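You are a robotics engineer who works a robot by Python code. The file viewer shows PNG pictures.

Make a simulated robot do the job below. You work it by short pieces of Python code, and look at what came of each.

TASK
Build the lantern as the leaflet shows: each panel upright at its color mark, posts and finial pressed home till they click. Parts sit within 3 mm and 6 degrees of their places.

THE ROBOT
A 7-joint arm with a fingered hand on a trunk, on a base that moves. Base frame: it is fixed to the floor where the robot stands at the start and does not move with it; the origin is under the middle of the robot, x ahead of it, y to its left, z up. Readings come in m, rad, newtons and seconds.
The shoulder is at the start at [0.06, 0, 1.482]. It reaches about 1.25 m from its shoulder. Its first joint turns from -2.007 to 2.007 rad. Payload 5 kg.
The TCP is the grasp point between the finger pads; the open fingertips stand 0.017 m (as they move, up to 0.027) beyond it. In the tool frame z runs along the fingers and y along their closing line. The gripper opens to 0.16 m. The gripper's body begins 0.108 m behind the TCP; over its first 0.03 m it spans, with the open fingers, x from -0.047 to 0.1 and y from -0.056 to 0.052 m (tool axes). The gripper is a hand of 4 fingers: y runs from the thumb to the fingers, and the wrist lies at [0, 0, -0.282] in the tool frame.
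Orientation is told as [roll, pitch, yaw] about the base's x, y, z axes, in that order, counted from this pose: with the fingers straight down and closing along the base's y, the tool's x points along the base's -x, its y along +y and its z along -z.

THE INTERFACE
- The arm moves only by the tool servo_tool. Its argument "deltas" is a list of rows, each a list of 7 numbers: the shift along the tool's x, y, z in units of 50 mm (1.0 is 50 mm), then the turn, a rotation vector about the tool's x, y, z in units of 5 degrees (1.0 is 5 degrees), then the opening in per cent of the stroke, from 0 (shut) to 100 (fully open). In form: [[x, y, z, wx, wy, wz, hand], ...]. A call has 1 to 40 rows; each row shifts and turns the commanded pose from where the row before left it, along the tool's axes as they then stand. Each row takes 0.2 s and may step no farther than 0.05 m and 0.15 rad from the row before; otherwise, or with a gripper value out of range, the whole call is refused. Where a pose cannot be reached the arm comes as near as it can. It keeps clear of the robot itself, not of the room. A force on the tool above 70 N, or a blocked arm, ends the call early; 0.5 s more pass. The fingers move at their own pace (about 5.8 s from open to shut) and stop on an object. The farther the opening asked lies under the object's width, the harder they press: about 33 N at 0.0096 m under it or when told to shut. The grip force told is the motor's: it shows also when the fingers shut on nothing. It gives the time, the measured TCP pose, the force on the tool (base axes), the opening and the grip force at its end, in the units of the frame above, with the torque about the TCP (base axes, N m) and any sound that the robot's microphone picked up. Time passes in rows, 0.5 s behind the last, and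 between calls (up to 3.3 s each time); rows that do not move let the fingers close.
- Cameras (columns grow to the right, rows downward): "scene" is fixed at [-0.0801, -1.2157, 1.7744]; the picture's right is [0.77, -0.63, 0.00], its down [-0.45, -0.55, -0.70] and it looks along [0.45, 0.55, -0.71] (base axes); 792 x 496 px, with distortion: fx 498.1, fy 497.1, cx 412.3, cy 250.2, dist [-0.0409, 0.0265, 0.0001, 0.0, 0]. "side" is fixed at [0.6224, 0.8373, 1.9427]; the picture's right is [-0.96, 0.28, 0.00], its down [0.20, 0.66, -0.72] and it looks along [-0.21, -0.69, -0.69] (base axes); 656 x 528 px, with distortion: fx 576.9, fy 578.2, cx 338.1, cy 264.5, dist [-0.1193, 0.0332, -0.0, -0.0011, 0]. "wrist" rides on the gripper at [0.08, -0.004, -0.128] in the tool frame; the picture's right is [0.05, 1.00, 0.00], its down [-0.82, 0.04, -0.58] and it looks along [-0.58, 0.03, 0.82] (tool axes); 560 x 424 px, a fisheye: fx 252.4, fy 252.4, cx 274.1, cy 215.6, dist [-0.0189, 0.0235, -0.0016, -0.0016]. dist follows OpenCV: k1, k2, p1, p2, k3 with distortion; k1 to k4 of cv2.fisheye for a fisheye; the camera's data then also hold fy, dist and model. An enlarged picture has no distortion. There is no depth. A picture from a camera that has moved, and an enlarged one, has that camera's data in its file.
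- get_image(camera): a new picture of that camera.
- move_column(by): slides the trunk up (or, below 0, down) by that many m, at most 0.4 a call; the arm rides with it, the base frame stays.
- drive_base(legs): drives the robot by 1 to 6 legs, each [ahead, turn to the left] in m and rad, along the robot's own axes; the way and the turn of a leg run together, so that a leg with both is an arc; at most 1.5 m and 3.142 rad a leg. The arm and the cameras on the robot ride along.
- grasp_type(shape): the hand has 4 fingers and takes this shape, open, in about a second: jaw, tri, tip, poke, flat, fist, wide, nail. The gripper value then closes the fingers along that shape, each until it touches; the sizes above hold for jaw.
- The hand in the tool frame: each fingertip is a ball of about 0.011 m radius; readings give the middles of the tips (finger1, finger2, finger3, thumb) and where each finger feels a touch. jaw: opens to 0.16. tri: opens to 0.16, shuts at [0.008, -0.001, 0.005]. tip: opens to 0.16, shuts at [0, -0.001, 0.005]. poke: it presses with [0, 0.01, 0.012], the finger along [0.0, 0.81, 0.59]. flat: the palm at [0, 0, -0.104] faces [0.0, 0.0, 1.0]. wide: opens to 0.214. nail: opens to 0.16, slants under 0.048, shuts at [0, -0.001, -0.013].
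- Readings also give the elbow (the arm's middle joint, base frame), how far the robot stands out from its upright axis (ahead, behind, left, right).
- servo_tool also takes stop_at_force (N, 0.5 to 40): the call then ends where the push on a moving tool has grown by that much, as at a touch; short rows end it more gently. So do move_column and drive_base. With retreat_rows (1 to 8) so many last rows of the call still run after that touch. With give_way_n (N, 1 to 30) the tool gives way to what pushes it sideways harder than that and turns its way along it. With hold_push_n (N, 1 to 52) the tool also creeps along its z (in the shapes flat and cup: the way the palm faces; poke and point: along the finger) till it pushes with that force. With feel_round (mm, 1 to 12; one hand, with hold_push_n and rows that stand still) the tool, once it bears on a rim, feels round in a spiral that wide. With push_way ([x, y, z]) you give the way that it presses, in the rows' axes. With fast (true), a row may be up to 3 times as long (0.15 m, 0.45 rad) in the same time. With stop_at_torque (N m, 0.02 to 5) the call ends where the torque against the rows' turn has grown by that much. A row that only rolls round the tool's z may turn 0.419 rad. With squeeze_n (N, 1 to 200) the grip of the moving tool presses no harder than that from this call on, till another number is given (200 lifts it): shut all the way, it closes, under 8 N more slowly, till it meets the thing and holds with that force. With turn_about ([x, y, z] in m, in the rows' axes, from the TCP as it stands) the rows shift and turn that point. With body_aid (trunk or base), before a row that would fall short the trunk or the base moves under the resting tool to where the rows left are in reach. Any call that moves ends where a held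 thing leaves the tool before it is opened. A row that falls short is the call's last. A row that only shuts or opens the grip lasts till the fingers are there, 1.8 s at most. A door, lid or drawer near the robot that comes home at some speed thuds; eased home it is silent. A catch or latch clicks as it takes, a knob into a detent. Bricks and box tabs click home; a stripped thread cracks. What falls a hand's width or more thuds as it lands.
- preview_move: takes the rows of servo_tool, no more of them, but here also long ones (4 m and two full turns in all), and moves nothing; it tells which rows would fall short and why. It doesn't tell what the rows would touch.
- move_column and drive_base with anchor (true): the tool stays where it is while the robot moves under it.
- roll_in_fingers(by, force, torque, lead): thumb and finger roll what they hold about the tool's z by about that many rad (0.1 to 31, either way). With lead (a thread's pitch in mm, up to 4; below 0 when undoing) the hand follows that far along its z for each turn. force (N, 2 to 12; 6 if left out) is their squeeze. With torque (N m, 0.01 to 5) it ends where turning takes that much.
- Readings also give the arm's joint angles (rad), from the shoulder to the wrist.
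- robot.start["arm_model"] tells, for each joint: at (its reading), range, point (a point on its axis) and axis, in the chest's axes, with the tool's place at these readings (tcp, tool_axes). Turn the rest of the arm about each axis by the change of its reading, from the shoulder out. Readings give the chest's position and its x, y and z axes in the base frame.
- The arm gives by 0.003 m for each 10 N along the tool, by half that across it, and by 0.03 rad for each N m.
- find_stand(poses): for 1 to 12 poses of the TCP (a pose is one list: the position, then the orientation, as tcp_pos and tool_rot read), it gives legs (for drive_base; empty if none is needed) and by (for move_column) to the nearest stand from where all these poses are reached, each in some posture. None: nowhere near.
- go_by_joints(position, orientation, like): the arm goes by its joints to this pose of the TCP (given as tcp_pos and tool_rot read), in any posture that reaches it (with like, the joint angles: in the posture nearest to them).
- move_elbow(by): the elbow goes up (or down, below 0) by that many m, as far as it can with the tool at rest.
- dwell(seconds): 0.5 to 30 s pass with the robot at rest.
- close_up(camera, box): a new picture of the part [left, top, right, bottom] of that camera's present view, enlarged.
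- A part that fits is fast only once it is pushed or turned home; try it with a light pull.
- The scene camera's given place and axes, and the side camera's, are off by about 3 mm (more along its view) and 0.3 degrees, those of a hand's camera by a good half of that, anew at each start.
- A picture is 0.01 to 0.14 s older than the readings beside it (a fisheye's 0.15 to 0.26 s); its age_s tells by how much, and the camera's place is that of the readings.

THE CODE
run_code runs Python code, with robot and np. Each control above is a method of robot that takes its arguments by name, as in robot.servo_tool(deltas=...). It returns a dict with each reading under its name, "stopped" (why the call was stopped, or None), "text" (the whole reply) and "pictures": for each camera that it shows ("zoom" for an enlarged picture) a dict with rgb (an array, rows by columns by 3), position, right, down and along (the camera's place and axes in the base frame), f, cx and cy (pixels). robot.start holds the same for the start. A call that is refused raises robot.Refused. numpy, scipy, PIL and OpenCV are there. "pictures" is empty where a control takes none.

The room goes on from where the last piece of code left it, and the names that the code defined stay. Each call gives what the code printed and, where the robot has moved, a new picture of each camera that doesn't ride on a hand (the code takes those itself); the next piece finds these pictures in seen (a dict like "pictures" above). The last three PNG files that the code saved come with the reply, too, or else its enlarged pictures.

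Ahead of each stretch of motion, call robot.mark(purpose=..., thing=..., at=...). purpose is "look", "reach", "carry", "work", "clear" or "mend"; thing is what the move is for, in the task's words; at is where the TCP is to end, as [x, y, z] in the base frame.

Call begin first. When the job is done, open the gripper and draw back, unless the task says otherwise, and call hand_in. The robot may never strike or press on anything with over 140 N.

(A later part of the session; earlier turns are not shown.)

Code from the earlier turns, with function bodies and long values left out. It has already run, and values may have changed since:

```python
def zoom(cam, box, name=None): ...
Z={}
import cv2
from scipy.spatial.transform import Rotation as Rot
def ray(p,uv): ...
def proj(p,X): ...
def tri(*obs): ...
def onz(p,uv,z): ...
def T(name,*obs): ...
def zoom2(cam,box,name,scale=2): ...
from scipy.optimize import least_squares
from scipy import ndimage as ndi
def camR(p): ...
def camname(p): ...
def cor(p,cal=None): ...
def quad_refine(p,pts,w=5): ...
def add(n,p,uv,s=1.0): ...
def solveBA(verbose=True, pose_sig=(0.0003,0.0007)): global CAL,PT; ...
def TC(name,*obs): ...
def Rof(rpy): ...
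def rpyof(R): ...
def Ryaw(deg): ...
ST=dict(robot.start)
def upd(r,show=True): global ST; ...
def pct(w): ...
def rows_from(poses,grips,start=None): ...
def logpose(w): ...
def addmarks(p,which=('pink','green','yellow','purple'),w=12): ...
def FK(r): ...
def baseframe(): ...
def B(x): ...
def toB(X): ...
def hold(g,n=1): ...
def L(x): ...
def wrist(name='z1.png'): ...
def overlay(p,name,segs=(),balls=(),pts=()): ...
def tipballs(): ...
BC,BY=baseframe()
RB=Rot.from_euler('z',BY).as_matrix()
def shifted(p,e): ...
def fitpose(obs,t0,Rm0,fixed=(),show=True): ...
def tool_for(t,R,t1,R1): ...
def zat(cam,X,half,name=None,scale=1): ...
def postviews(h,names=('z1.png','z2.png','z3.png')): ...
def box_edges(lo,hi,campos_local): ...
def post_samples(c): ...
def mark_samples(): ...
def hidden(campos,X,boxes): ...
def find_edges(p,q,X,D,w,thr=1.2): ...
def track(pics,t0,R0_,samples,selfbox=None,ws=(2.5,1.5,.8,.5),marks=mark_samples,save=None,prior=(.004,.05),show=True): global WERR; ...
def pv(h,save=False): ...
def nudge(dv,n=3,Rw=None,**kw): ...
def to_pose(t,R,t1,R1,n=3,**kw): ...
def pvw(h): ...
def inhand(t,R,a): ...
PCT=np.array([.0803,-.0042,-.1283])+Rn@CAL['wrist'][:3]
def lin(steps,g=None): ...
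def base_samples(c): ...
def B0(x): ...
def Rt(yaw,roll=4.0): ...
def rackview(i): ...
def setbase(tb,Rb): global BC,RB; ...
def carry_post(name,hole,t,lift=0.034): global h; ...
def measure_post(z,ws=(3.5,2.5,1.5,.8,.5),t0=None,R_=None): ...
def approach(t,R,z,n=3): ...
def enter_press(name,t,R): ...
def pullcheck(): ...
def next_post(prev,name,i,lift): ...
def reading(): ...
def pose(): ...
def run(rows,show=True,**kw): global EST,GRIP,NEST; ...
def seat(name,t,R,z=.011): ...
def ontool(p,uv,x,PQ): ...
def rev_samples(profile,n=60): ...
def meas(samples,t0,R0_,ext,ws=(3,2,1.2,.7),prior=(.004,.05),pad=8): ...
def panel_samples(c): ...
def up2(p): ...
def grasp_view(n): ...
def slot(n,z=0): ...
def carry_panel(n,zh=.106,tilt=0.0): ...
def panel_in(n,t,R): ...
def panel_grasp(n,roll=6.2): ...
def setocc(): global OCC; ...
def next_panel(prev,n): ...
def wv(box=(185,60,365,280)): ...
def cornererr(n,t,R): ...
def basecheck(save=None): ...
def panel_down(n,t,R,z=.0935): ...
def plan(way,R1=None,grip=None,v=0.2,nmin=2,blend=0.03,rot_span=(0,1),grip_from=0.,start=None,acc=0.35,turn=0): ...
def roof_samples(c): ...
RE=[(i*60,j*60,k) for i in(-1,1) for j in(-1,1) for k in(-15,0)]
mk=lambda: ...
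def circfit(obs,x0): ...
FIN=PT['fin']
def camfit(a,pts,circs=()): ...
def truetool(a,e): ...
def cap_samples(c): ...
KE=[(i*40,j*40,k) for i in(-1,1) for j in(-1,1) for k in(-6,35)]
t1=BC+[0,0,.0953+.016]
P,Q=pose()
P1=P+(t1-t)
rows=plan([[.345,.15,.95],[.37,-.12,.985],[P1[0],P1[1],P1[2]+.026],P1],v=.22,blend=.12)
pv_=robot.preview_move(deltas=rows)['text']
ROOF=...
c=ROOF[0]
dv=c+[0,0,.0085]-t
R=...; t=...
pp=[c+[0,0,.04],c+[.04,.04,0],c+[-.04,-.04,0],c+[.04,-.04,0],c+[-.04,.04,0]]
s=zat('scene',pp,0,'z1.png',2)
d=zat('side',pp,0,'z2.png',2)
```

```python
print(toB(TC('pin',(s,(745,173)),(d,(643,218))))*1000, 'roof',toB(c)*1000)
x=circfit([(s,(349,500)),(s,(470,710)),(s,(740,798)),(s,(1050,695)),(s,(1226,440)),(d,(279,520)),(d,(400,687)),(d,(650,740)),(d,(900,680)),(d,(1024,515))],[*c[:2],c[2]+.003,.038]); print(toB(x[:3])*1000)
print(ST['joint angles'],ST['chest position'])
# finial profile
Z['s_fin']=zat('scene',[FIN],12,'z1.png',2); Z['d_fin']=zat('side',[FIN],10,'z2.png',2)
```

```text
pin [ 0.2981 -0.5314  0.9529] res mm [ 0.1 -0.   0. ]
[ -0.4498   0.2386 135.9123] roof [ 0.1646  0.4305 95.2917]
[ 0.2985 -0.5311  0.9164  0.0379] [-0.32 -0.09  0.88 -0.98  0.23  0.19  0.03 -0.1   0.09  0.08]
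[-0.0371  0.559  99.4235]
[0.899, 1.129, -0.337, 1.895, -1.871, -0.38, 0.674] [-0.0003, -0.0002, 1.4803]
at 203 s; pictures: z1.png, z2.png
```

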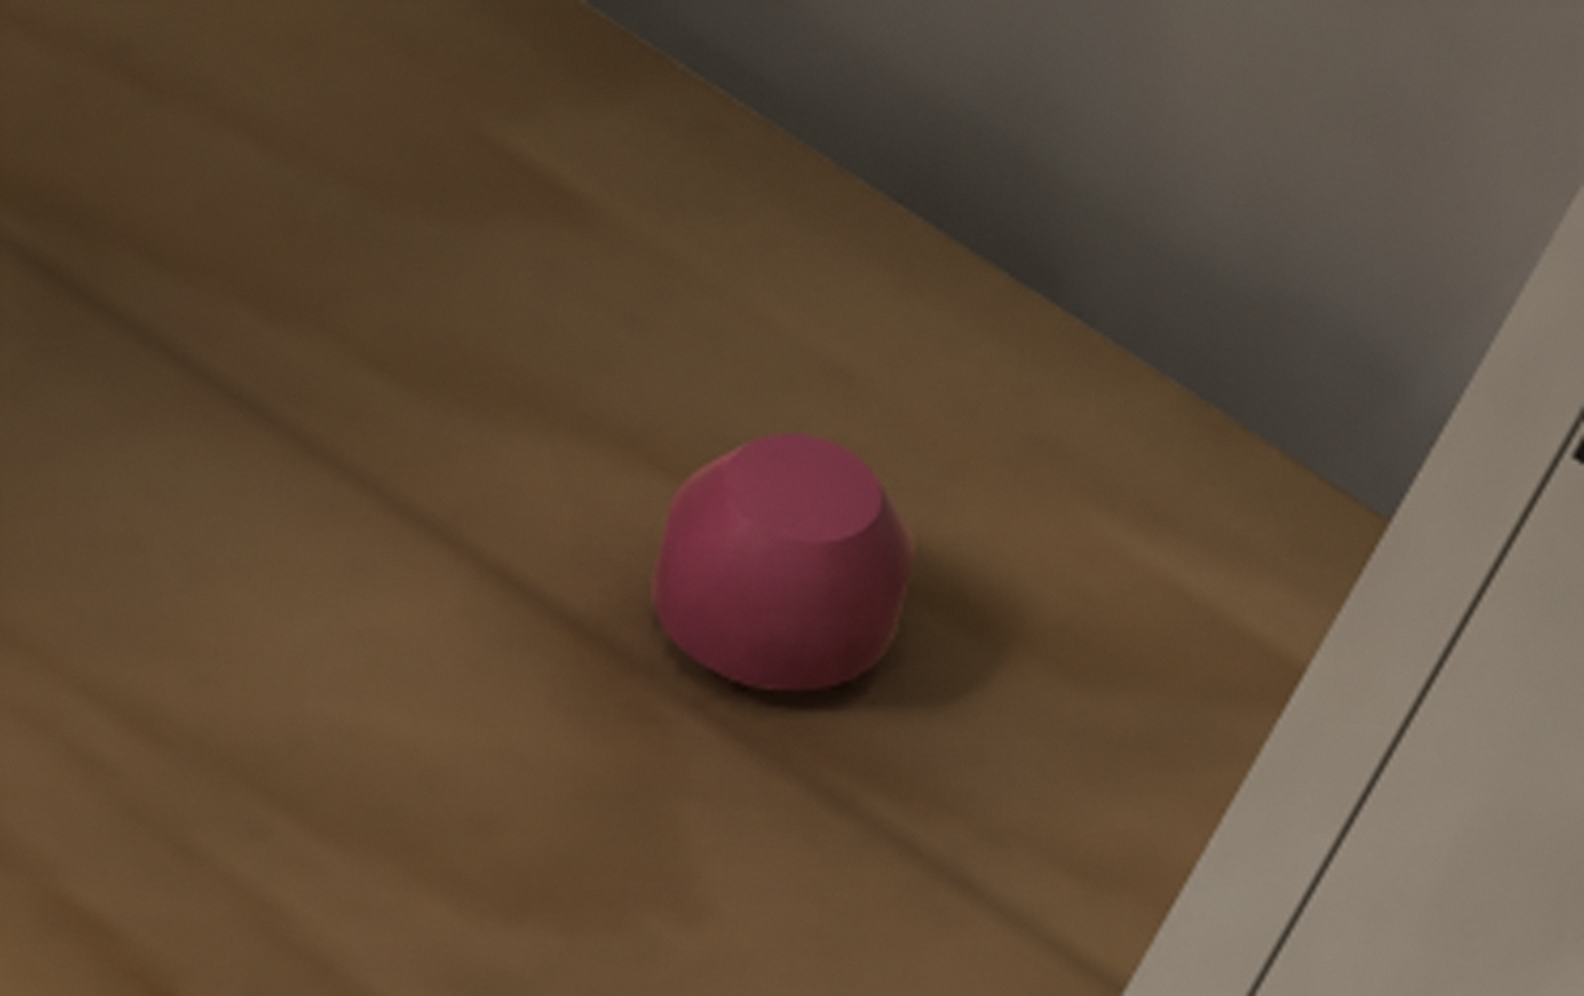

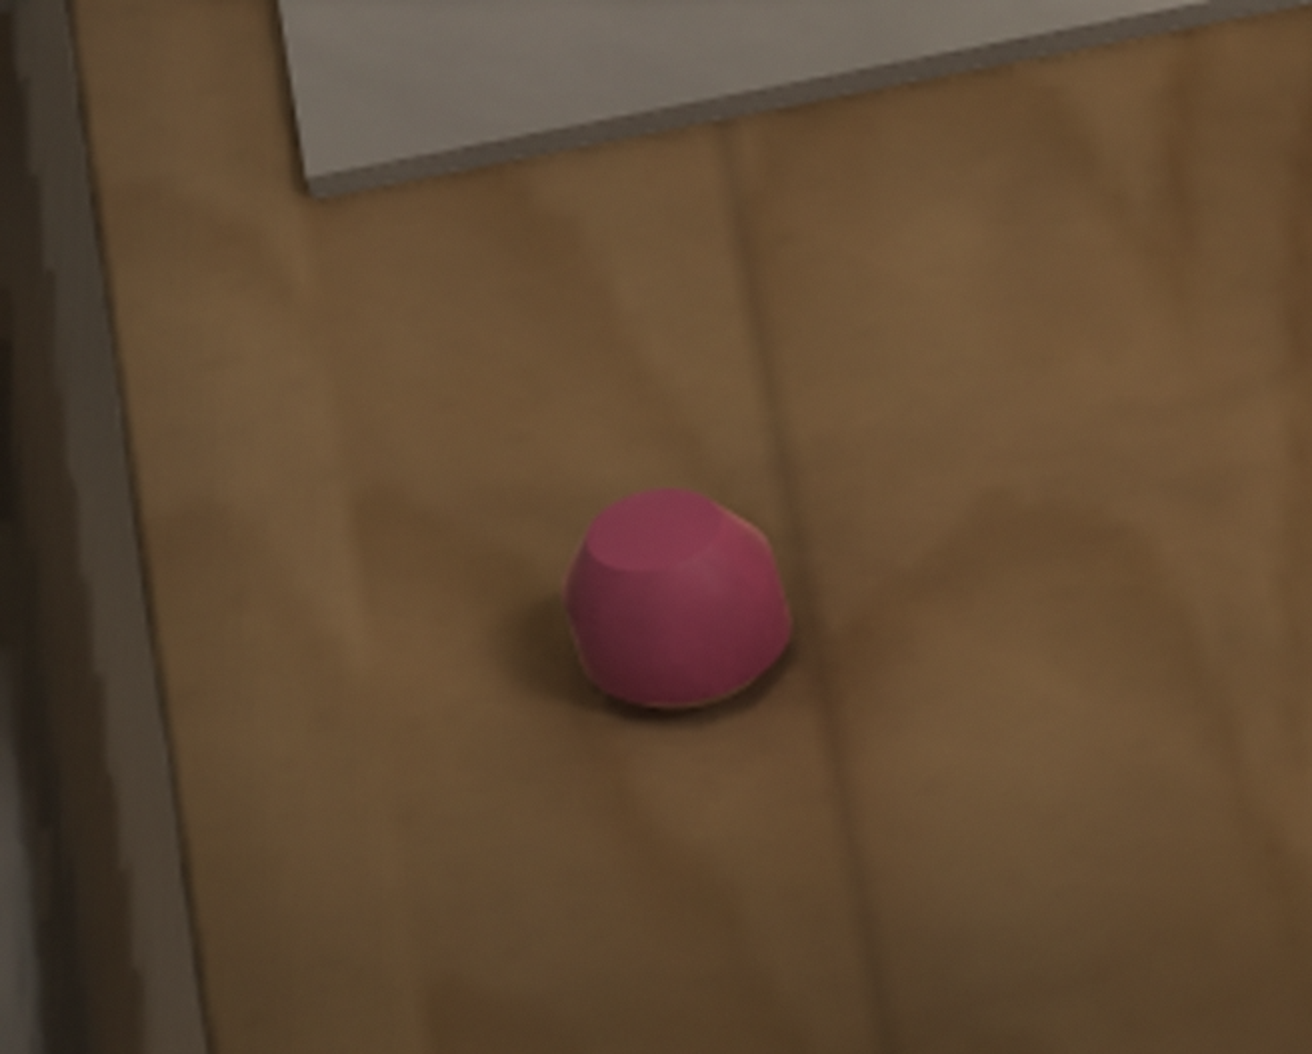

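```python
def pinkcontour(p):
    im=p['rgb'].astype(float); im=ndi.gaussian_filter(im,(1.5,1.5,0)); m=((im[...,2]-im[...,1])/(im.sum(2)+1)>-0.015)&((im[...,0]-im[...,1])/(im.sum(2)+1)>.17)
    cn=max(cv2.findContours(m.astype(np.uint8),cv2.RETR_EXTERNAL,cv2.CHAIN_APPROX_NONE)[0],key=cv2.contourArea)[:,0]; return cn[::12].astype(float)
fp=[Z['s_fin'],Z['d_fin']]; cons=[pinkcontour(p) for p in fp]
ftop=TC('fin top',(fp[0],(804,488)),(fp[1],(655,530)))
an=np.linspace(0,2*np.pi,60,endpoint=False)
def f(x):
    prof=[(8e-3,0),(x[3],x[4]),(x[5],x[6]),(x[7],x[2]-.8)]
    V=np.array([[x[0]+r_*np.cos(a_),x[1]+r_*np.sin(a_),.8+z] for r_,z in prof for a_ in an]); r=[]
    for p,cn in zip(fp,cons):
        hull=cv2.convexHull(proj(cor(p),V).astype(np.float32)); r+=[cv2.pointPolygonTest(hull,(float(u),float(v)),True) for u,v in cn]
    return np.r_[r,(x[:3]-ftop)/.0001]
x0=np.array([*ftop,.011,.005,.010,.012,.0067])
so=least_squares(lambda y:f(x0+(y-1)*.001),np.ones(8),diff_step=.02); xf=x0+(so.x-1)*.001; print(xf[:3],xf[3:]*1000,np.std(so.fun))
# clearance model
def chain(pts,r,n=6): return [(np.array(a)+(np.array(b)-a)*u,r) for a,b in zip(pts,pts[1:]) for u in np.linspace(0,1,n)]
HM=chain([(0,-.035,-.11),(0,-.062,-.053)],.018)+chain([(0,-.062,-.053),(0,-.042,-.018),(0,-.03,.004)],.015)+chain([(0,.036,-.106),(0,.058,-.052),(0,.045,-.013),(0,.028,.006)],.013)
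for sx in(-.03,.03): HM+=chain([(sx,.036,-.106),(sx,.079,-.065),(sx,.107,-.034),(sx,.124,-.014)],.014)+chain([(sx,.071,-.059),(sx,.094,.004)],.014)
HM+=[(np.array([i*.027,j*.034,k]),.024) for i in(-1,1) for j in(-1,1) for k in(-.125,-.15)]+[(np.array([.085,-.004,-.133]),.022),(np.array([-.045,0,-.125]),.018)]+chain([(0,0,-.167),(0,0,-.24)],.048)+[(np.array([0,0,-.282]),.07)]
HC=np.array([h_[0] for h_ in HM]);HRr=np.array([h_[1] for h_ in HM])
def rectd(X,o,u,v):
    lu,lv=np.linalg.norm(u),np.linalg.norm(v);u=u/lu;v=v/lv; D=X-o; return np.linalg.norm(D-np.outer(np.clip(D@u,0,lu),u)-np.outer(np.clip(D@v,0,lv),v),axis=1)
ENV=(np.array([.546,-.551,.805]),np.array([.149,.0066,.259]),np.array([-.018,.42,0])); LAN=(np.array([.6355,-.7895,.805]),np.array([.15,.0068,.259]),np.array([.018,-.42,0]))
def clear(P,Q,sh=np.array([.19,0,1.30])):
    X=P+HC@Q.T; r=HRr; W=P+Q@[0,0,-.282]; dd=sh-W; ln=np.linalg.norm(dd); dd/=ln; up=np.array([0,0,1.])-dd*dd[2]; up/=np.linalg.norm(up); al=np.arccos(min(1,ln/.964))*.7
    X=np.vstack([X]+[W+(dd*np.cos(al)+up*np.sin(al))*s_ for s_ in np.linspace(.05,.4,10)]); r=np.r_[r,[.05]*10]
    return np.array([(rectd(X,*ENV)-r).min(),(rectd(X,*LAN)-r).min(),(.855-(X[:,0]+(X[:,1]+.69)*.043)-r).min(),ln])
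def Qf(yaw,lean,leandir=150,roll=0):
    a_=np.radians(leandir); return Rot.from_rotvec(np.radians(lean)*np.array([-np.sin(a_),np.cos(a_),0])).as_matrix()@Rof(np.radians([roll,0,yaw]))
for yaw in(0,15,30,45,60,75):
    for lean in(0,6):
        Q=Qf(yaw,lean,180+yaw); print(yaw,lean,clear(np.r_[ftop[:2],.819],Q))
```

```text
fin top [ 0.7912 -0.6855  0.8173] res mm [ 0. -0.  0.]
[ 0.791  -0.6852  0.8173] [10.401   1.9349 10.6812  9.9999  7.0966] 2.3547002184061663
0 0 [ 0.0522  0.0341 -0.0064  0.9332]
0 6 [0.0549 0.0361 0.0139 0.9149]
15 0 [ 0.0522  0.0341 -0.0064  0.9332]
15 6 [0.0567 0.029  0.0147 0.9212]
30 0 [ 0.0522  0.0322 -0.0064  0.9332]
30 6 [0.0582 0.0219 0.0117 0.9284]
45 0 [ 0.0522  0.0168 -0.0064  0.9332]
45 6 [0.0592 0.007  0.0065 0.9359]
60 0 [ 0.0522  0.0144 -0.0067  0.9332]
60 6 [ 0.0564  0.0072 -0.0037  0.9432]
75 0 [ 0.0522  0.0262 -0.0136  0.9332]
75 6 [ 0.0528  0.0073 -0.0119  0.9499]
at 203 s; pictures: none, as the robot has not moved
```

```python
QF=Qf(5,7,180); gF=np.r_[ftop[:2],.8135]-QF@[0,-.0005,.005]; print(gF,np.degrees(rpyof(QF)),clear(gF,QF))
def simulate(rows,start):
    p,Q=start; out=[]
    for row in rows:
        for k in range(2):
            p=p+(Q if k==0 else Qp)@np.array(row[:3])*.025; Qp=Q; Q=Q@Rot.from_rotvec(np.radians(2.5*np.array(row[3:6]))).as_matrix(); out.append((p,Q))
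    return out
st=(np.array([.425,-.533,1.0]),pose()[1]); res=[]
for x1 in(.52,.58,.62):
  for y1 in(-.70,-.72,-.74):
    for z1 in(.90,.96):
      for y2 in(-.66,-.675,-.686):
        for z2 in(.86,.90):
          for rs in(.5,.7,.9):
            rows=plan([[x1,y1,z1],[.765,y2,z2],gF+[0,0,.025]],QF,v=.2,blend=.06,rot_span=(0,rs),start=st)
            cl=np.array([clear(p,Q) for p,Q in simulate(rows,st)]); res.append((cl[:,:2].min(),x1,y1,z1,y2,z2,rs,cl.min(0)[:3]))
res.sort(key=lambda r:-r[0])
for r in res[:8]: print(r)
print(ST['stands out'])
```

```text
[ 0.7905 -0.685   0.8185] [-0.6131 -6.9732  5.0374] [0.0552 0.0376 0.0168 0.9113]
(np.float64(0.029879960527789195), 0.58, -0.74, 0.96, -0.66, 0.9, 0.9, array([0.0321, 0.0299, 0.0168]))
(np.float64(0.02783371446698865), 0.52, -0.74, 0.9, -0.66, 0.86, 0.9, array([0.0278, 0.028 , 0.0168]))
(np.float64(0.026704357921107952), 0.52, -0.74, 0.9, -0.66, 0.9, 0.9, array([0.0267, 0.0318, 0.0168]))
(np.float64(0.024951485660690515), 0.58, -0.74, 0.96, -0.66, 0.86, 0.9, array([0.0332, 0.025 , 0.0168]))
(np.float64(0.022804415984549953), 0.58, -0.74, 0.9, -0.66, 0.9, 0.7, array([0.0232, 0.0228, 0.0168]))
(np.float64(0.022113021397208197), 0.58, -0.72, 0.96, -0.675, 0.9, 0.9, array([0.0238, 0.0221, 0.0168]))
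(np.float64(0.021861495244170255), 0.52, -0.74, 0.96, -0.66, 0.86, 0.9, array([0.0219, 0.0294, 0.0168]))
(np.float64(0.0215827924264481), 0.62, -0.74, 0.96, -0.66, 0.9, 0.5, array([0.0221, 0.0216, 0.0168]))
[0.427, 0.31, 0.35, 0.604]
at 203 s; pictures: none, as the robot has not moved
```

```python
Qm=Qf(325,2,180); Pm=np.array([.39,-.725,1.06])
mk=lambda: plan([[*pose()[0][:2],1.01],Pm],Qm,pct(.04),v=.2,blend=.03,rot_span=(.15,1),grip_from=.05)
rows=mk(); print(np.array([clear(p,Q,np.array([.06,0,1.48])) for p,Q in simulate(rows,pose())]).min(0))
print(np.array([clear(Pm+[x,0,0],Qm,np.array([.06+x,0,1.48])) for x in(0,.07,.14)]).min(0),clear(Pm+[.14,0,-.13],Qm,np.array([.2,0,1.35])))
pv_=robot.preview_move(deltas=rows)['text']; print(pv_)
if pv_.startswith('every'):
    robot.mark(purpose='clear',thing='gold cap',at=L([*pose()[0][:2],1.0]))
    run(lin([[0,0,-.0006]])+hold(pct(.028),1))
    robot.mark(purpose='reach',thing='finial',at=L(gF))
    run(mk())
    r=upd(robot.drive_base(legs=[[0.13,0]])); print(r['text']); EST=reading(); NEST=1
    s=zat('scene',pp,4,'z1.png',1); d=zat('side',pp,4,'z2.png',1)
```

```text
[0.1776 0.2834 0.3537 0.6154]
[0.1029 0.1782 0.2137 0.8045] [0.059  0.135  0.2137 0.8045]
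every row is in reach
fingertips at the last pose, as now bent (base frame): [[0.42, -0.63, 1.057], [0.401, -0.709, 1.054], [0.469, -0.665, 1.058], [0.382, -0.736, 1.056]]
t 205.1 tcp [0.2939, -0.5325, 0.9472] rot [  3.67   0.   -79.81] F [0.9, -0.6, -0.2] Tq [0.01, 0.01, 0.0] w 0.0283 gf 0.0 stop None
    joints allow a turn about the tool's z of : [2.269, -4.363]
t 207.7 tcp [0.3892, -0.7253, 1.0576] rot [  1.26  -1.66 -35.12] F [0.1, -0.6, 0.1] Tq [0.03, 0.04, 0.0] w 0.0392 gf 0.1 stop None
    joints allow a turn about the tool's z of : [2.618, -3.84]
t 209.5 tcp [0.5209, -0.7259, 1.0578] rot [  1.26  -1.55 -35.24] F [-0.7, 0.3, -0.6] Tq [0.0, 0.02, -0.02] w 0.0392 gf 0.1 stop None
time_s: 209.5
tcp_pos: [0.5209, -0.7259, 1.0578]
tool_rot: [0.022, -0.027, -0.615]
contact_force: [-0.7, 0.3, -0.6]
wrist_torque: [0.0, 0.02, -0.02]
grip_width: 0.0392
grasp_force: 0.1
shape: tip
fingertips: [[0.0303, 0.124, -0.0143], [-0.0003, 0.0305, 0.0074], [-0.0305, 0.1233, -0.0135], [0.0009, -0.0318, 0.004]]
joint angles: [0.841, 1.182, -0.531, 1.346, -2.388, -0.808, 0.555]
elbow: [0.4911, -0.3688, 1.6356]
trunk travel left (down, up): [-0.836, 0.154]
robot x, y, heading: [0.1293, 0.0008, -0.004]
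stands out: [0.502, 0.31, 0.35, 0.803]
chest position: [0.1317, -0.0009, 1.4807]
chest axes: [[1.0, -0.0013, 0.0002], [0.0013, 1.0, 0.0001], [-0.0002, -0.0001, 1.0]]
at 210 s; pictures: scene, side, z1.png, z2.png
```

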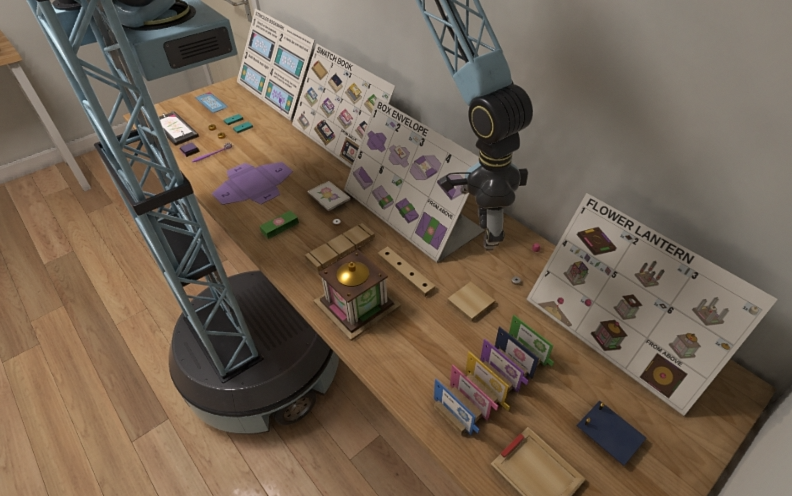

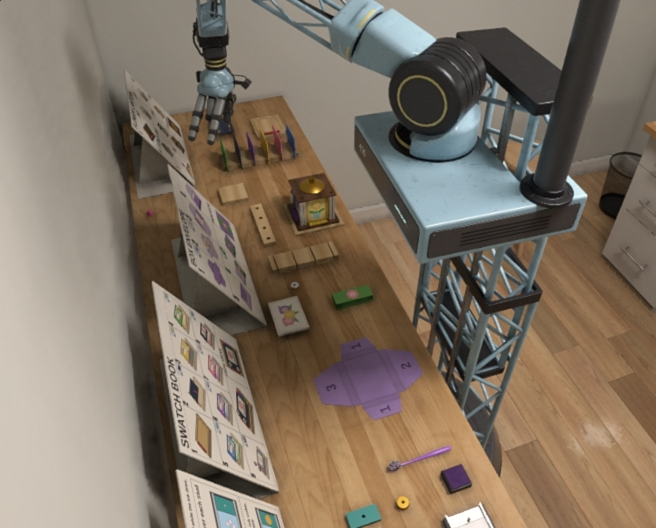

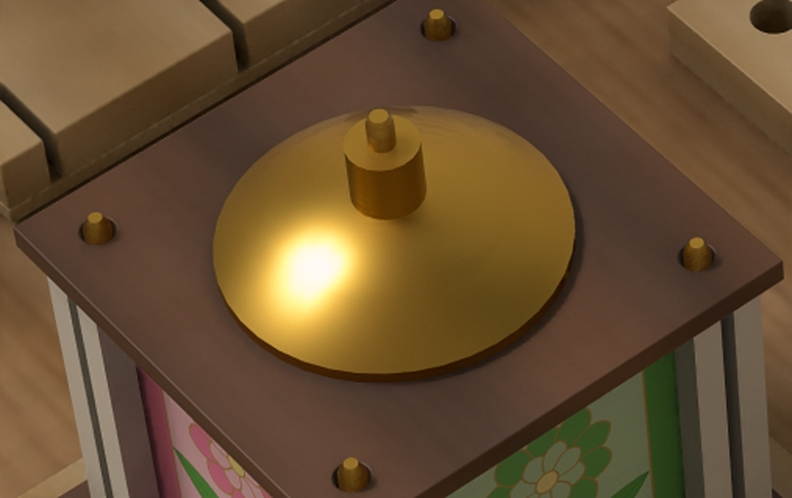

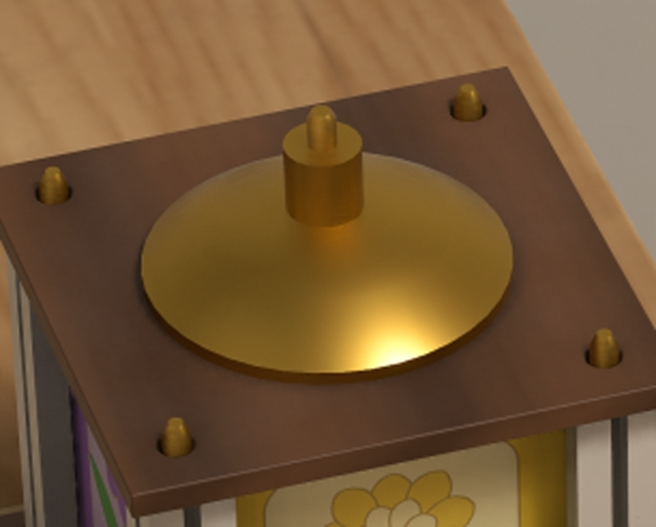

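```python
PIN=TC('pin',(s,(378,116)),(d,(321,111))); STEM=TC('stem',(s,(383,143)),(d,(322.5,143))); print(toB(PIN)*1000,toB(STEM)*1000)
r=upd(robot.move_column(by=-0.13)); EST=reading(); NEST=1
SH=np.array(ST['chest position'])+[.06,0,0]; res=[]
for x1 in(.56,.6,.63):
  for y1 in(-.725,-.74,-.75):
   for z1 in (.92,.945):
    for x2 in(.73,.765):
      for y2 in(-.65,-.665,-.68):
        for z2 in(.87,.90):
          for rs in(.5,.9):
            rows=plan([[x1,y1,z1],[x2,y2,z2],gF+[0,0,.022]],QF,v=.15,blend=.06,rot_span=(0,rs))
            cl=np.array([clear(p,Q,SH) for p,Q in simulate(rows,pose())]); res.append((cl[:,:2].min(),x1,y1,z1,x2,y2,z2,rs,cl.min(0)[:3]))
res.sort(key=lambda r:-r[0])
for r in res[:4]: print(r)
_,x1,y1,z1,x2,y2,z2,rs,_=res[0]
rows=plan([[x1,y1,z1],[x2,y2,z2],gF+[0,0,.022]],QF,v=.15,blend=.06,rot_span=(0,rs))
r=robot.preview_move(deltas=rows+lin([[0,0,0]])+[[0.05,0,.45,0,0,0,20]]); print(len(rows),r['text']); print(ST['joint angles'],ST['elbow'])
P,Q=pose(); pts=[P+Q@np.array(v) for v in([.05,.13,.02],[-.05,.13,.02],[.05,-.07,-.05],[-.05,-.07,-.05],[0,-.05,.02])]
overlay(zat('scene',pts,2),'z1.png',balls=tipballs()); overlay(zat('side',pts,2),'z2.png',balls=tipballs()); w=wrist('z3.png')
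```

```text
pin [ 0.2984 -0.5314  0.9524] res mm [ 0. -0.  0.]
stem [ 0.2984 -0.5317  0.9444] res mm [-0.1  0.  -0. ]
[ -0.1824   0.2367 135.4343] [ -0.1726  -0.056  127.4498]
t 211.7 tcp [0.5207, -0.7259, 0.9285] rot [  1.26  -1.55 -35.24] F [-0.7, 0.1, -0.5] Tq [-0.01, -0.03, -0.02] w 0.0392 gf 0.1 stop None
(np.float64(0.03804686870090972), 0.63, -0.74, 0.92, 0.73, -0.65, 0.9, 0.9, array([0.0385, 0.038 , 0.0168]))
(np.float64(0.03729915877719806), 0.63, -0.75, 0.945, 0.73, -0.65, 0.9, 0.9, array([0.0373, 0.0374, 0.0168]))
(np.float64(0.035720959213575446), 0.6, -0.75, 0.92, 0.73, -0.65, 0.87, 0.9, array([0.0381, 0.0357, 0.0168]))
(np.float64(0.03554151674482299), 0.63, -0.75, 0.92, 0.73, -0.65, 0.9, 0.9, array([0.0407, 0.0355, 0.0168]))
16 every row is in reach
fingertips at the last pose, as now bent (base frame): [[0.749, -0.564, 0.827], [0.789, -0.655, 0.81], [0.808, -0.559, 0.834], [0.794, -0.717, 0.814]]
[0.841, 1.183, -0.532, 1.344, -2.386, -0.808, 0.553] [0.4931, -0.3719, 1.506]
cam in tool [ 0.0815 -0.0037 -0.129 ] [-28.0333 -26.7035  83.9828]
at 212 s; pictures: scene, side, z1.png, z2.png, z3.png
```

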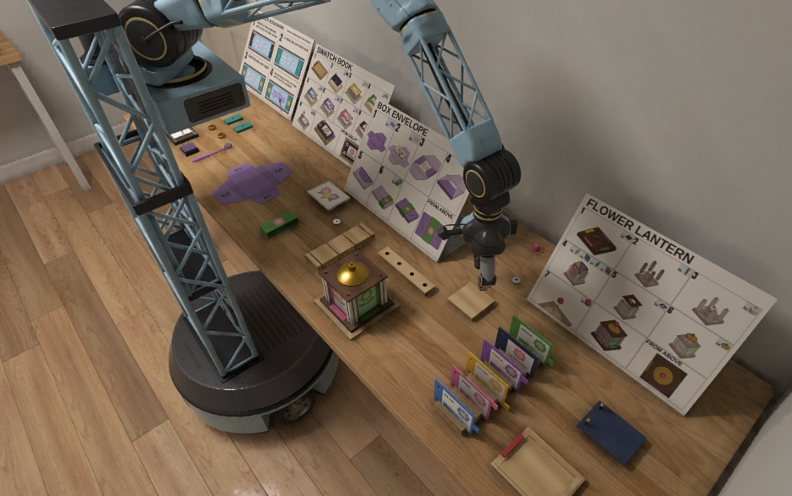

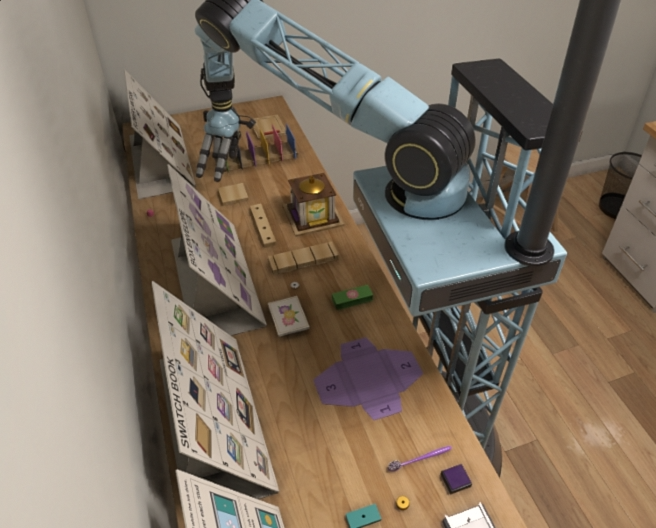

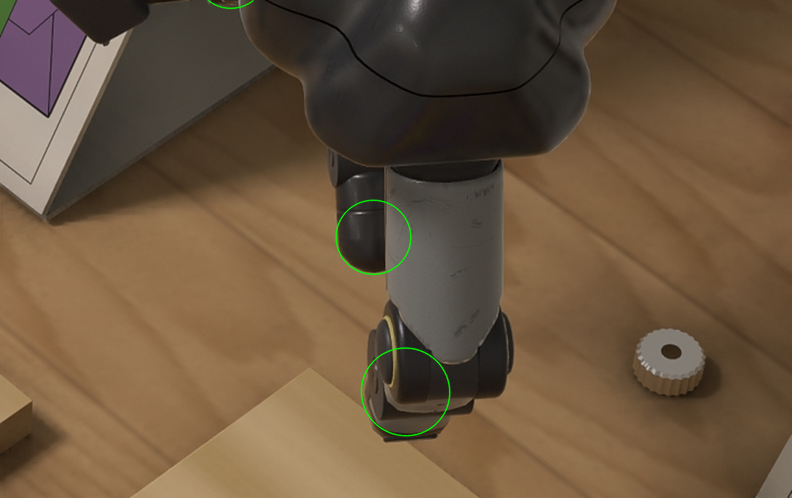

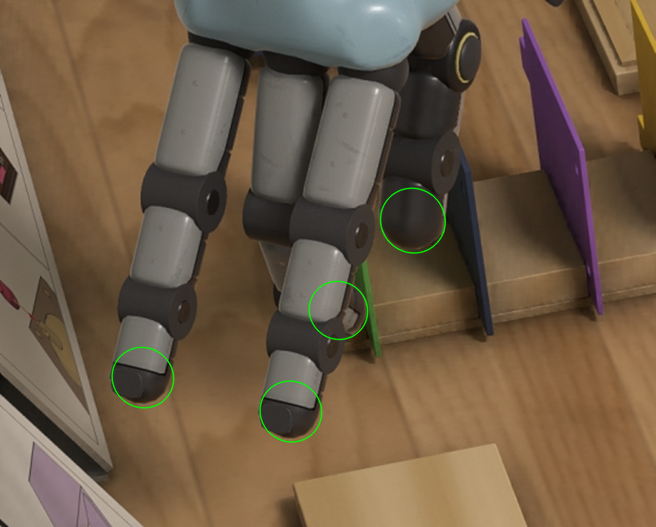

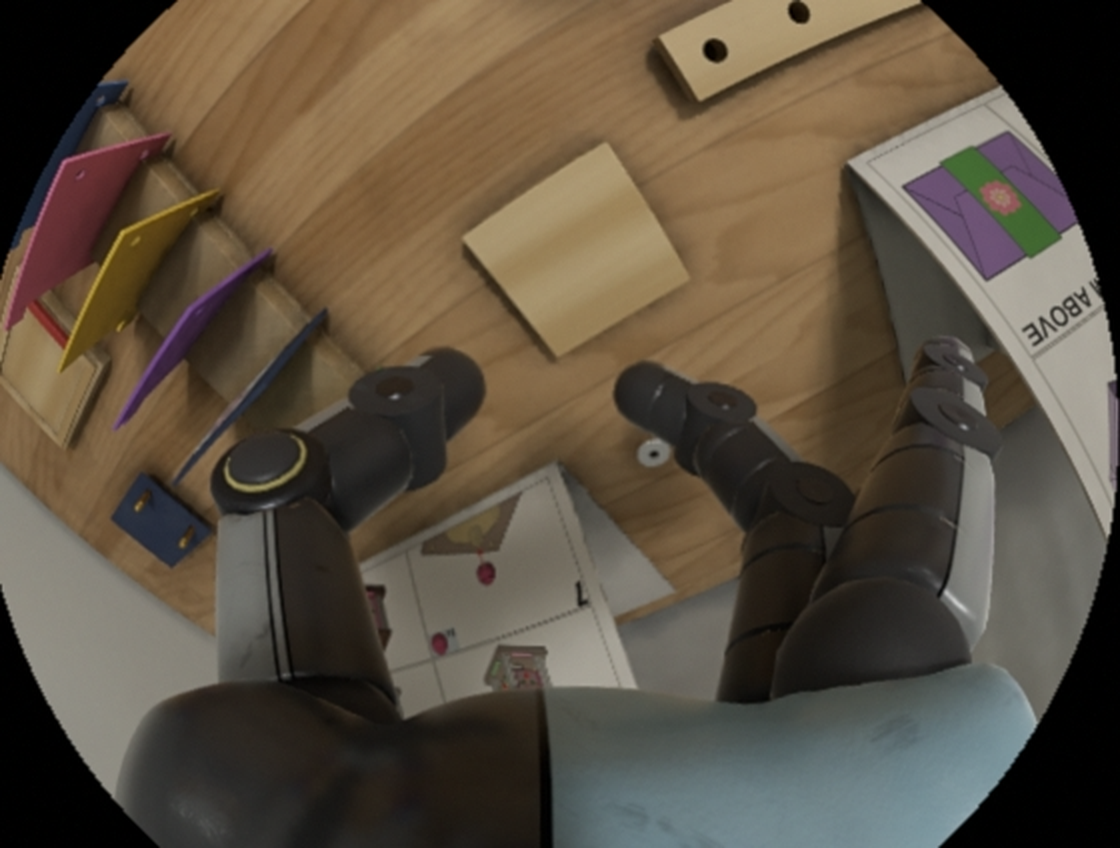

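```python
QF=Qf(5,6.5,180,1.2); gF=np.r_[xf[:2],.8143]-QF@[0,-.0005,.005]
rows=plan([[x1,y1,z1],[x2,y2,z2],gF+[-.003,.002,.04],gF+[0,0,.016]],QF,pct(.036),v=.13,blend=.06,rot_span=(0,.85))
print(np.array([clear(p,Q,SH) for p,Q in simulate(rows,pose())]).min(0))
run(rows+hold(pct(.036),1)); print(ST['joint angles'],ST['elbow'],ST['fingertips'],(reading()[0]-gF)*1000)
pts=[gF+np.array(v) for v in([0,.05,.02],[0,-.05,.02],[.03,0,-.02],[-.03,0,-.02],[0,0,.04])]
overlay(zat('scene',pts,3),'z1.png',balls=tipballs(),pts=[ftop]); overlay(zat('side',pts,3),'z2.png',balls=tipballs(),pts=[ftop])
a=zoom2('wrist',[205,130,345,260],None); overlay(a,'z3.png',balls=tipballs(),pts=[ftop])
```

```text
[0.0372 0.0364 0.0158 0.8061]
t 216.0 tcp [0.7897, -0.6845, 0.8344] rot [ 0.74 -6.47  4.98] F [0.1, -0.2, -0.4] Tq [0.0, 0.02, -0.02] w 0.0349 gf 0.0 stop None
    joints allow a turn about the tool's z of : [2.793, -3.316]
[0.721, 1.503, -0.459, 0.759, -2.44, -0.944, 0.304] [0.5537, -0.3465, 1.346] [[0.0303, 0.124, -0.0143], [-0.0002, 0.0288, 0.0059], [-0.0306, 0.1249, -0.0147], [-0.0003, -0.0309, 0.0047]] [-1.4474  0.0614 14.6947]
at 216 s; pictures: scene, side, z1.png, z2.png, z3.png
```

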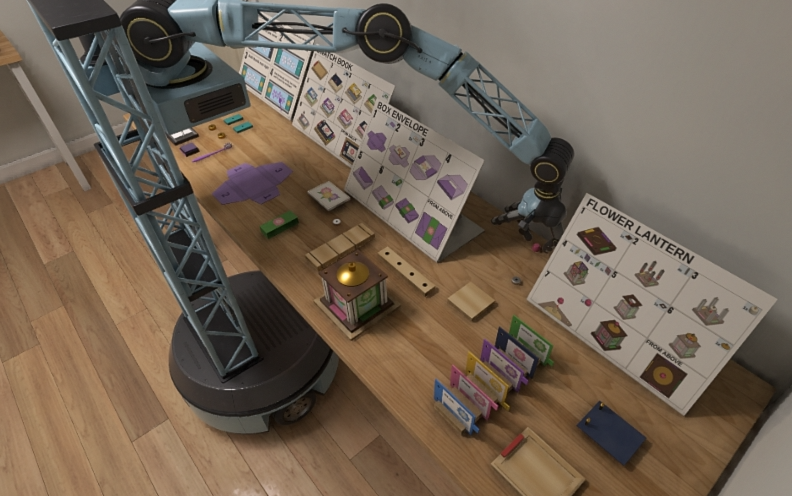

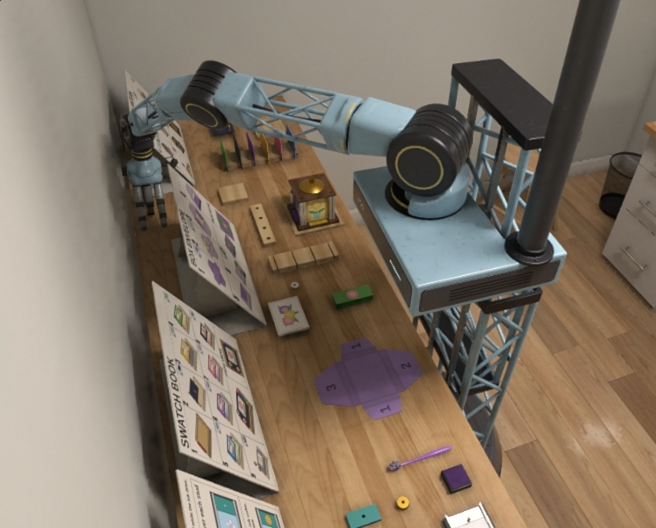

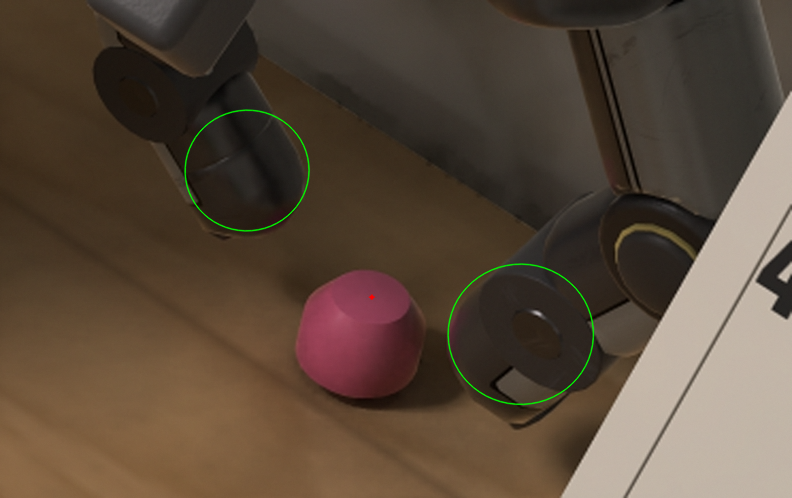

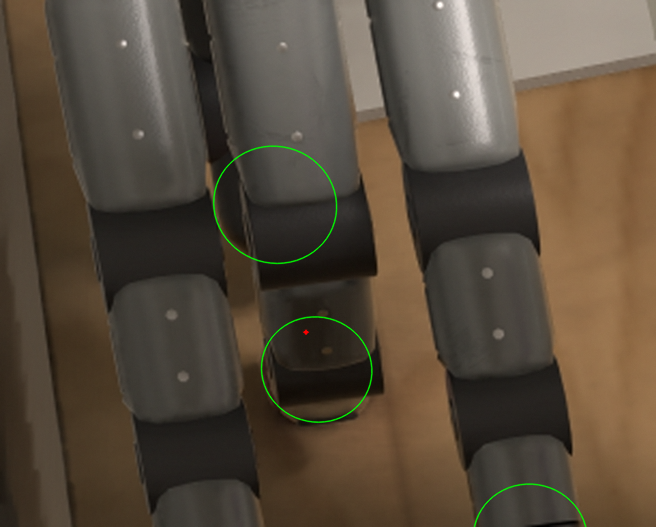

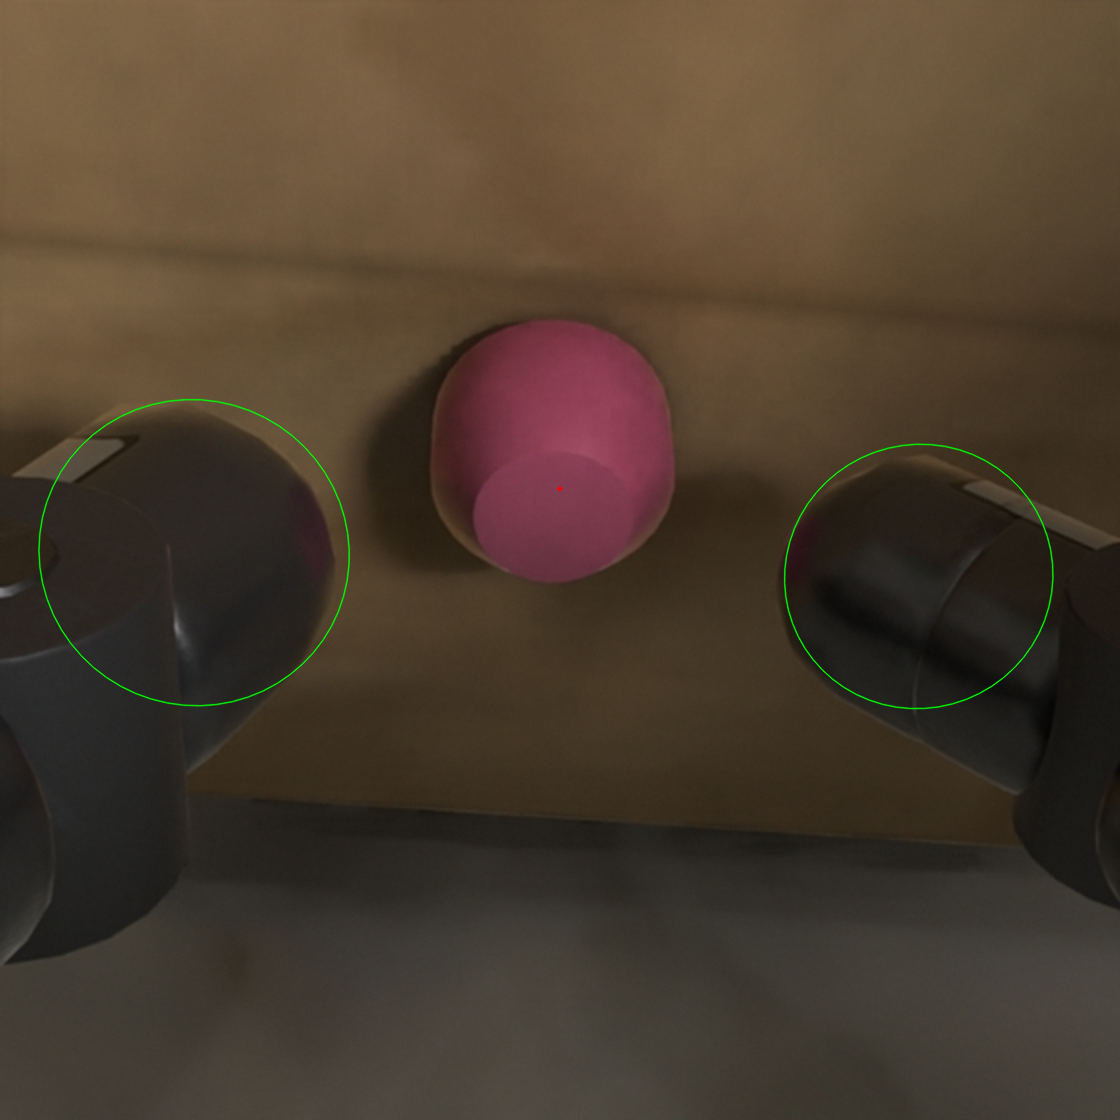

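```python
s=zat('scene',pts,3)
def handfit(a,fix,tipuv,others):
    def tipsof(q): 
        out=[]
        for uv,m in tipuv:
            o,d_=ray(q,uv); out.append(o+d_*np.linalg.norm(np.array(m)-PCT))
        return np.array(out)
    def f(e):
        q=shifted(a,e); r=[]
        for X,uv in fix: r+=list((proj(q,X)[0]-uv)/2)
        for p,uvs in others: r+=list(((proj(cor(p),tipsof(q))-uvs)/3).ravel())
        return np.r_[r,e[:3]/.002,e[3:]/.003]
    so=least_squares(f,np.zeros(6),x_scale=.001); print(so.fun.round(1),so.x*1000); return so.x,tipsof(shifted(a,so.x))
e,tips=handfit(a,[(np.r_[xf[:2],ftop[2]],(554,517))],[((181,562),[0,-.0305,.004]),((909,585),[0,.0285,.006])],[(s,np.array([(521,343),(246,175)]))])
mid=tips.mean(0)+QF@[0,.00075,0]; print((tips-np.r_[xf[:2],.8])*1000,(mid-np.r_[xf[:2],.8])*1000); print((truetool(a,e)[0]-gF)*1000)
q=shifted(a,e); cn=pinkcontour(a); fp3=fp+[q]; q['rgb']=a['rgb']; cons3=cons+[cn]
def f(x):
    prof=[(8e-3,0),(x[3],x[4]),(x[5],x[6]),(x[8],x[9]),(x[7],x[2]-.8)]
    V=np.array([[x[0]+r_*np.cos(a_),x[1]+r_*np.sin(a_),.8+z] for r_,z in prof for a_ in an]); r=[]
    for p,cn in zip(fp3,cons3):
        hull=cv2.convexHull(proj(cor(p),V).astype(np.float32)); r+=[cv2.pointPolygonTest(hull,(float(u),float(v)),True) for u,v in cn]
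    return np.r_[r,(x[:3]-xf[:3])/.0001]
x0=np.array([*xf[:3],.010,.002,.011,.008,.007,.010,.013])
so=least_squares(lambda y:f(x0+(y-1)*.001),np.ones(10),diff_step=.02); xg=x0+(so.x-1)*.001; print(xg[:3],xg[3:]*1000,np.std(so.fun))
```

```text
[ 0.7 -1.  -1.9 -0.2 -1.3  1.4  0.3 -1.2  0.6  0.4  0.3  0.2] [ 0.5021 -2.4186  1.1202  1.2926  0.7957  0.7094]
[[  0.5163 -30.7019  28.9329]
 [ -4.3548  28.8752  27.9293]] [-1.986  -0.1664 28.4393]
[-1.4792 -0.179  14.4315]
[ 0.791  -0.685   0.8174] [10.2465  1.7304 10.4954  8.8115  7.0182  9.3924 12.775 ] 3.4953946477822906
at 216 s; pictures: 463_zoom.png
```

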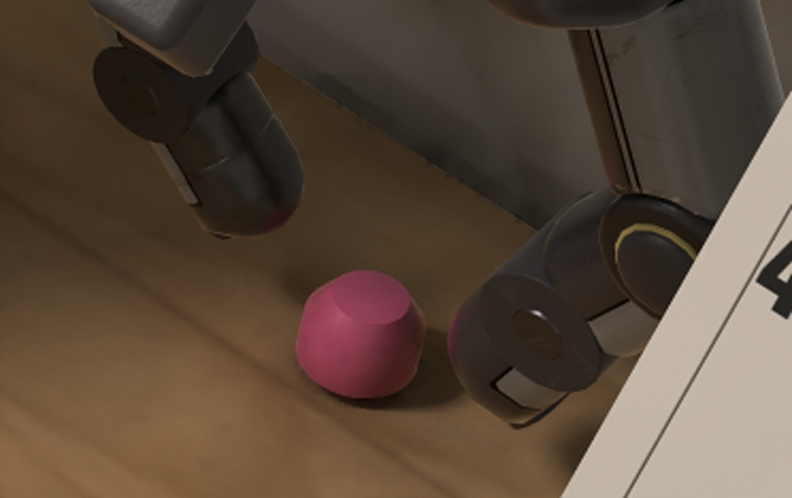

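```python
r=run(lin([[.0009,.0001,-.003],[.0008,0,-.004],[0,0,-.003],[0,0,-.002],[0,0,-.001],[0,0,-.0008],[0,0,-.0006],[0,0,0],[0,0,0]]),stop_at_force=2.5)
print((reading()[0]-gF)*1000,ST['fingertips'])
s=zat('scene',pts,3); overlay(s,'z1.png',balls=tipballs(),pts=[ftop])
a=zoom2('wrist',[205,130,345,260],'z3.png')
```

```text
t 217.9 tcp [0.7916, -0.6856, 0.8209] rot [ 0.74 -6.47  4.98] F [-0.4, -0.1, 0.1] Tq [0.03, 0.03, -0.03] w 0.0349 gf 0.0 stop None
    mean force : [0.32, 0.19, 0.06]
    joints allow a turn about the tool's z of : [2.793, -3.316]
[ 0.9579 -0.1186  1.1357] [[0.0303, 0.124, -0.0143], [-0.0002, 0.0288, 0.0059], [-0.0306, 0.1249, -0.0147], [-0.0003, -0.0309, 0.0047]]
at 218 s; pictures: scene, side, z1.png, z3.png
```

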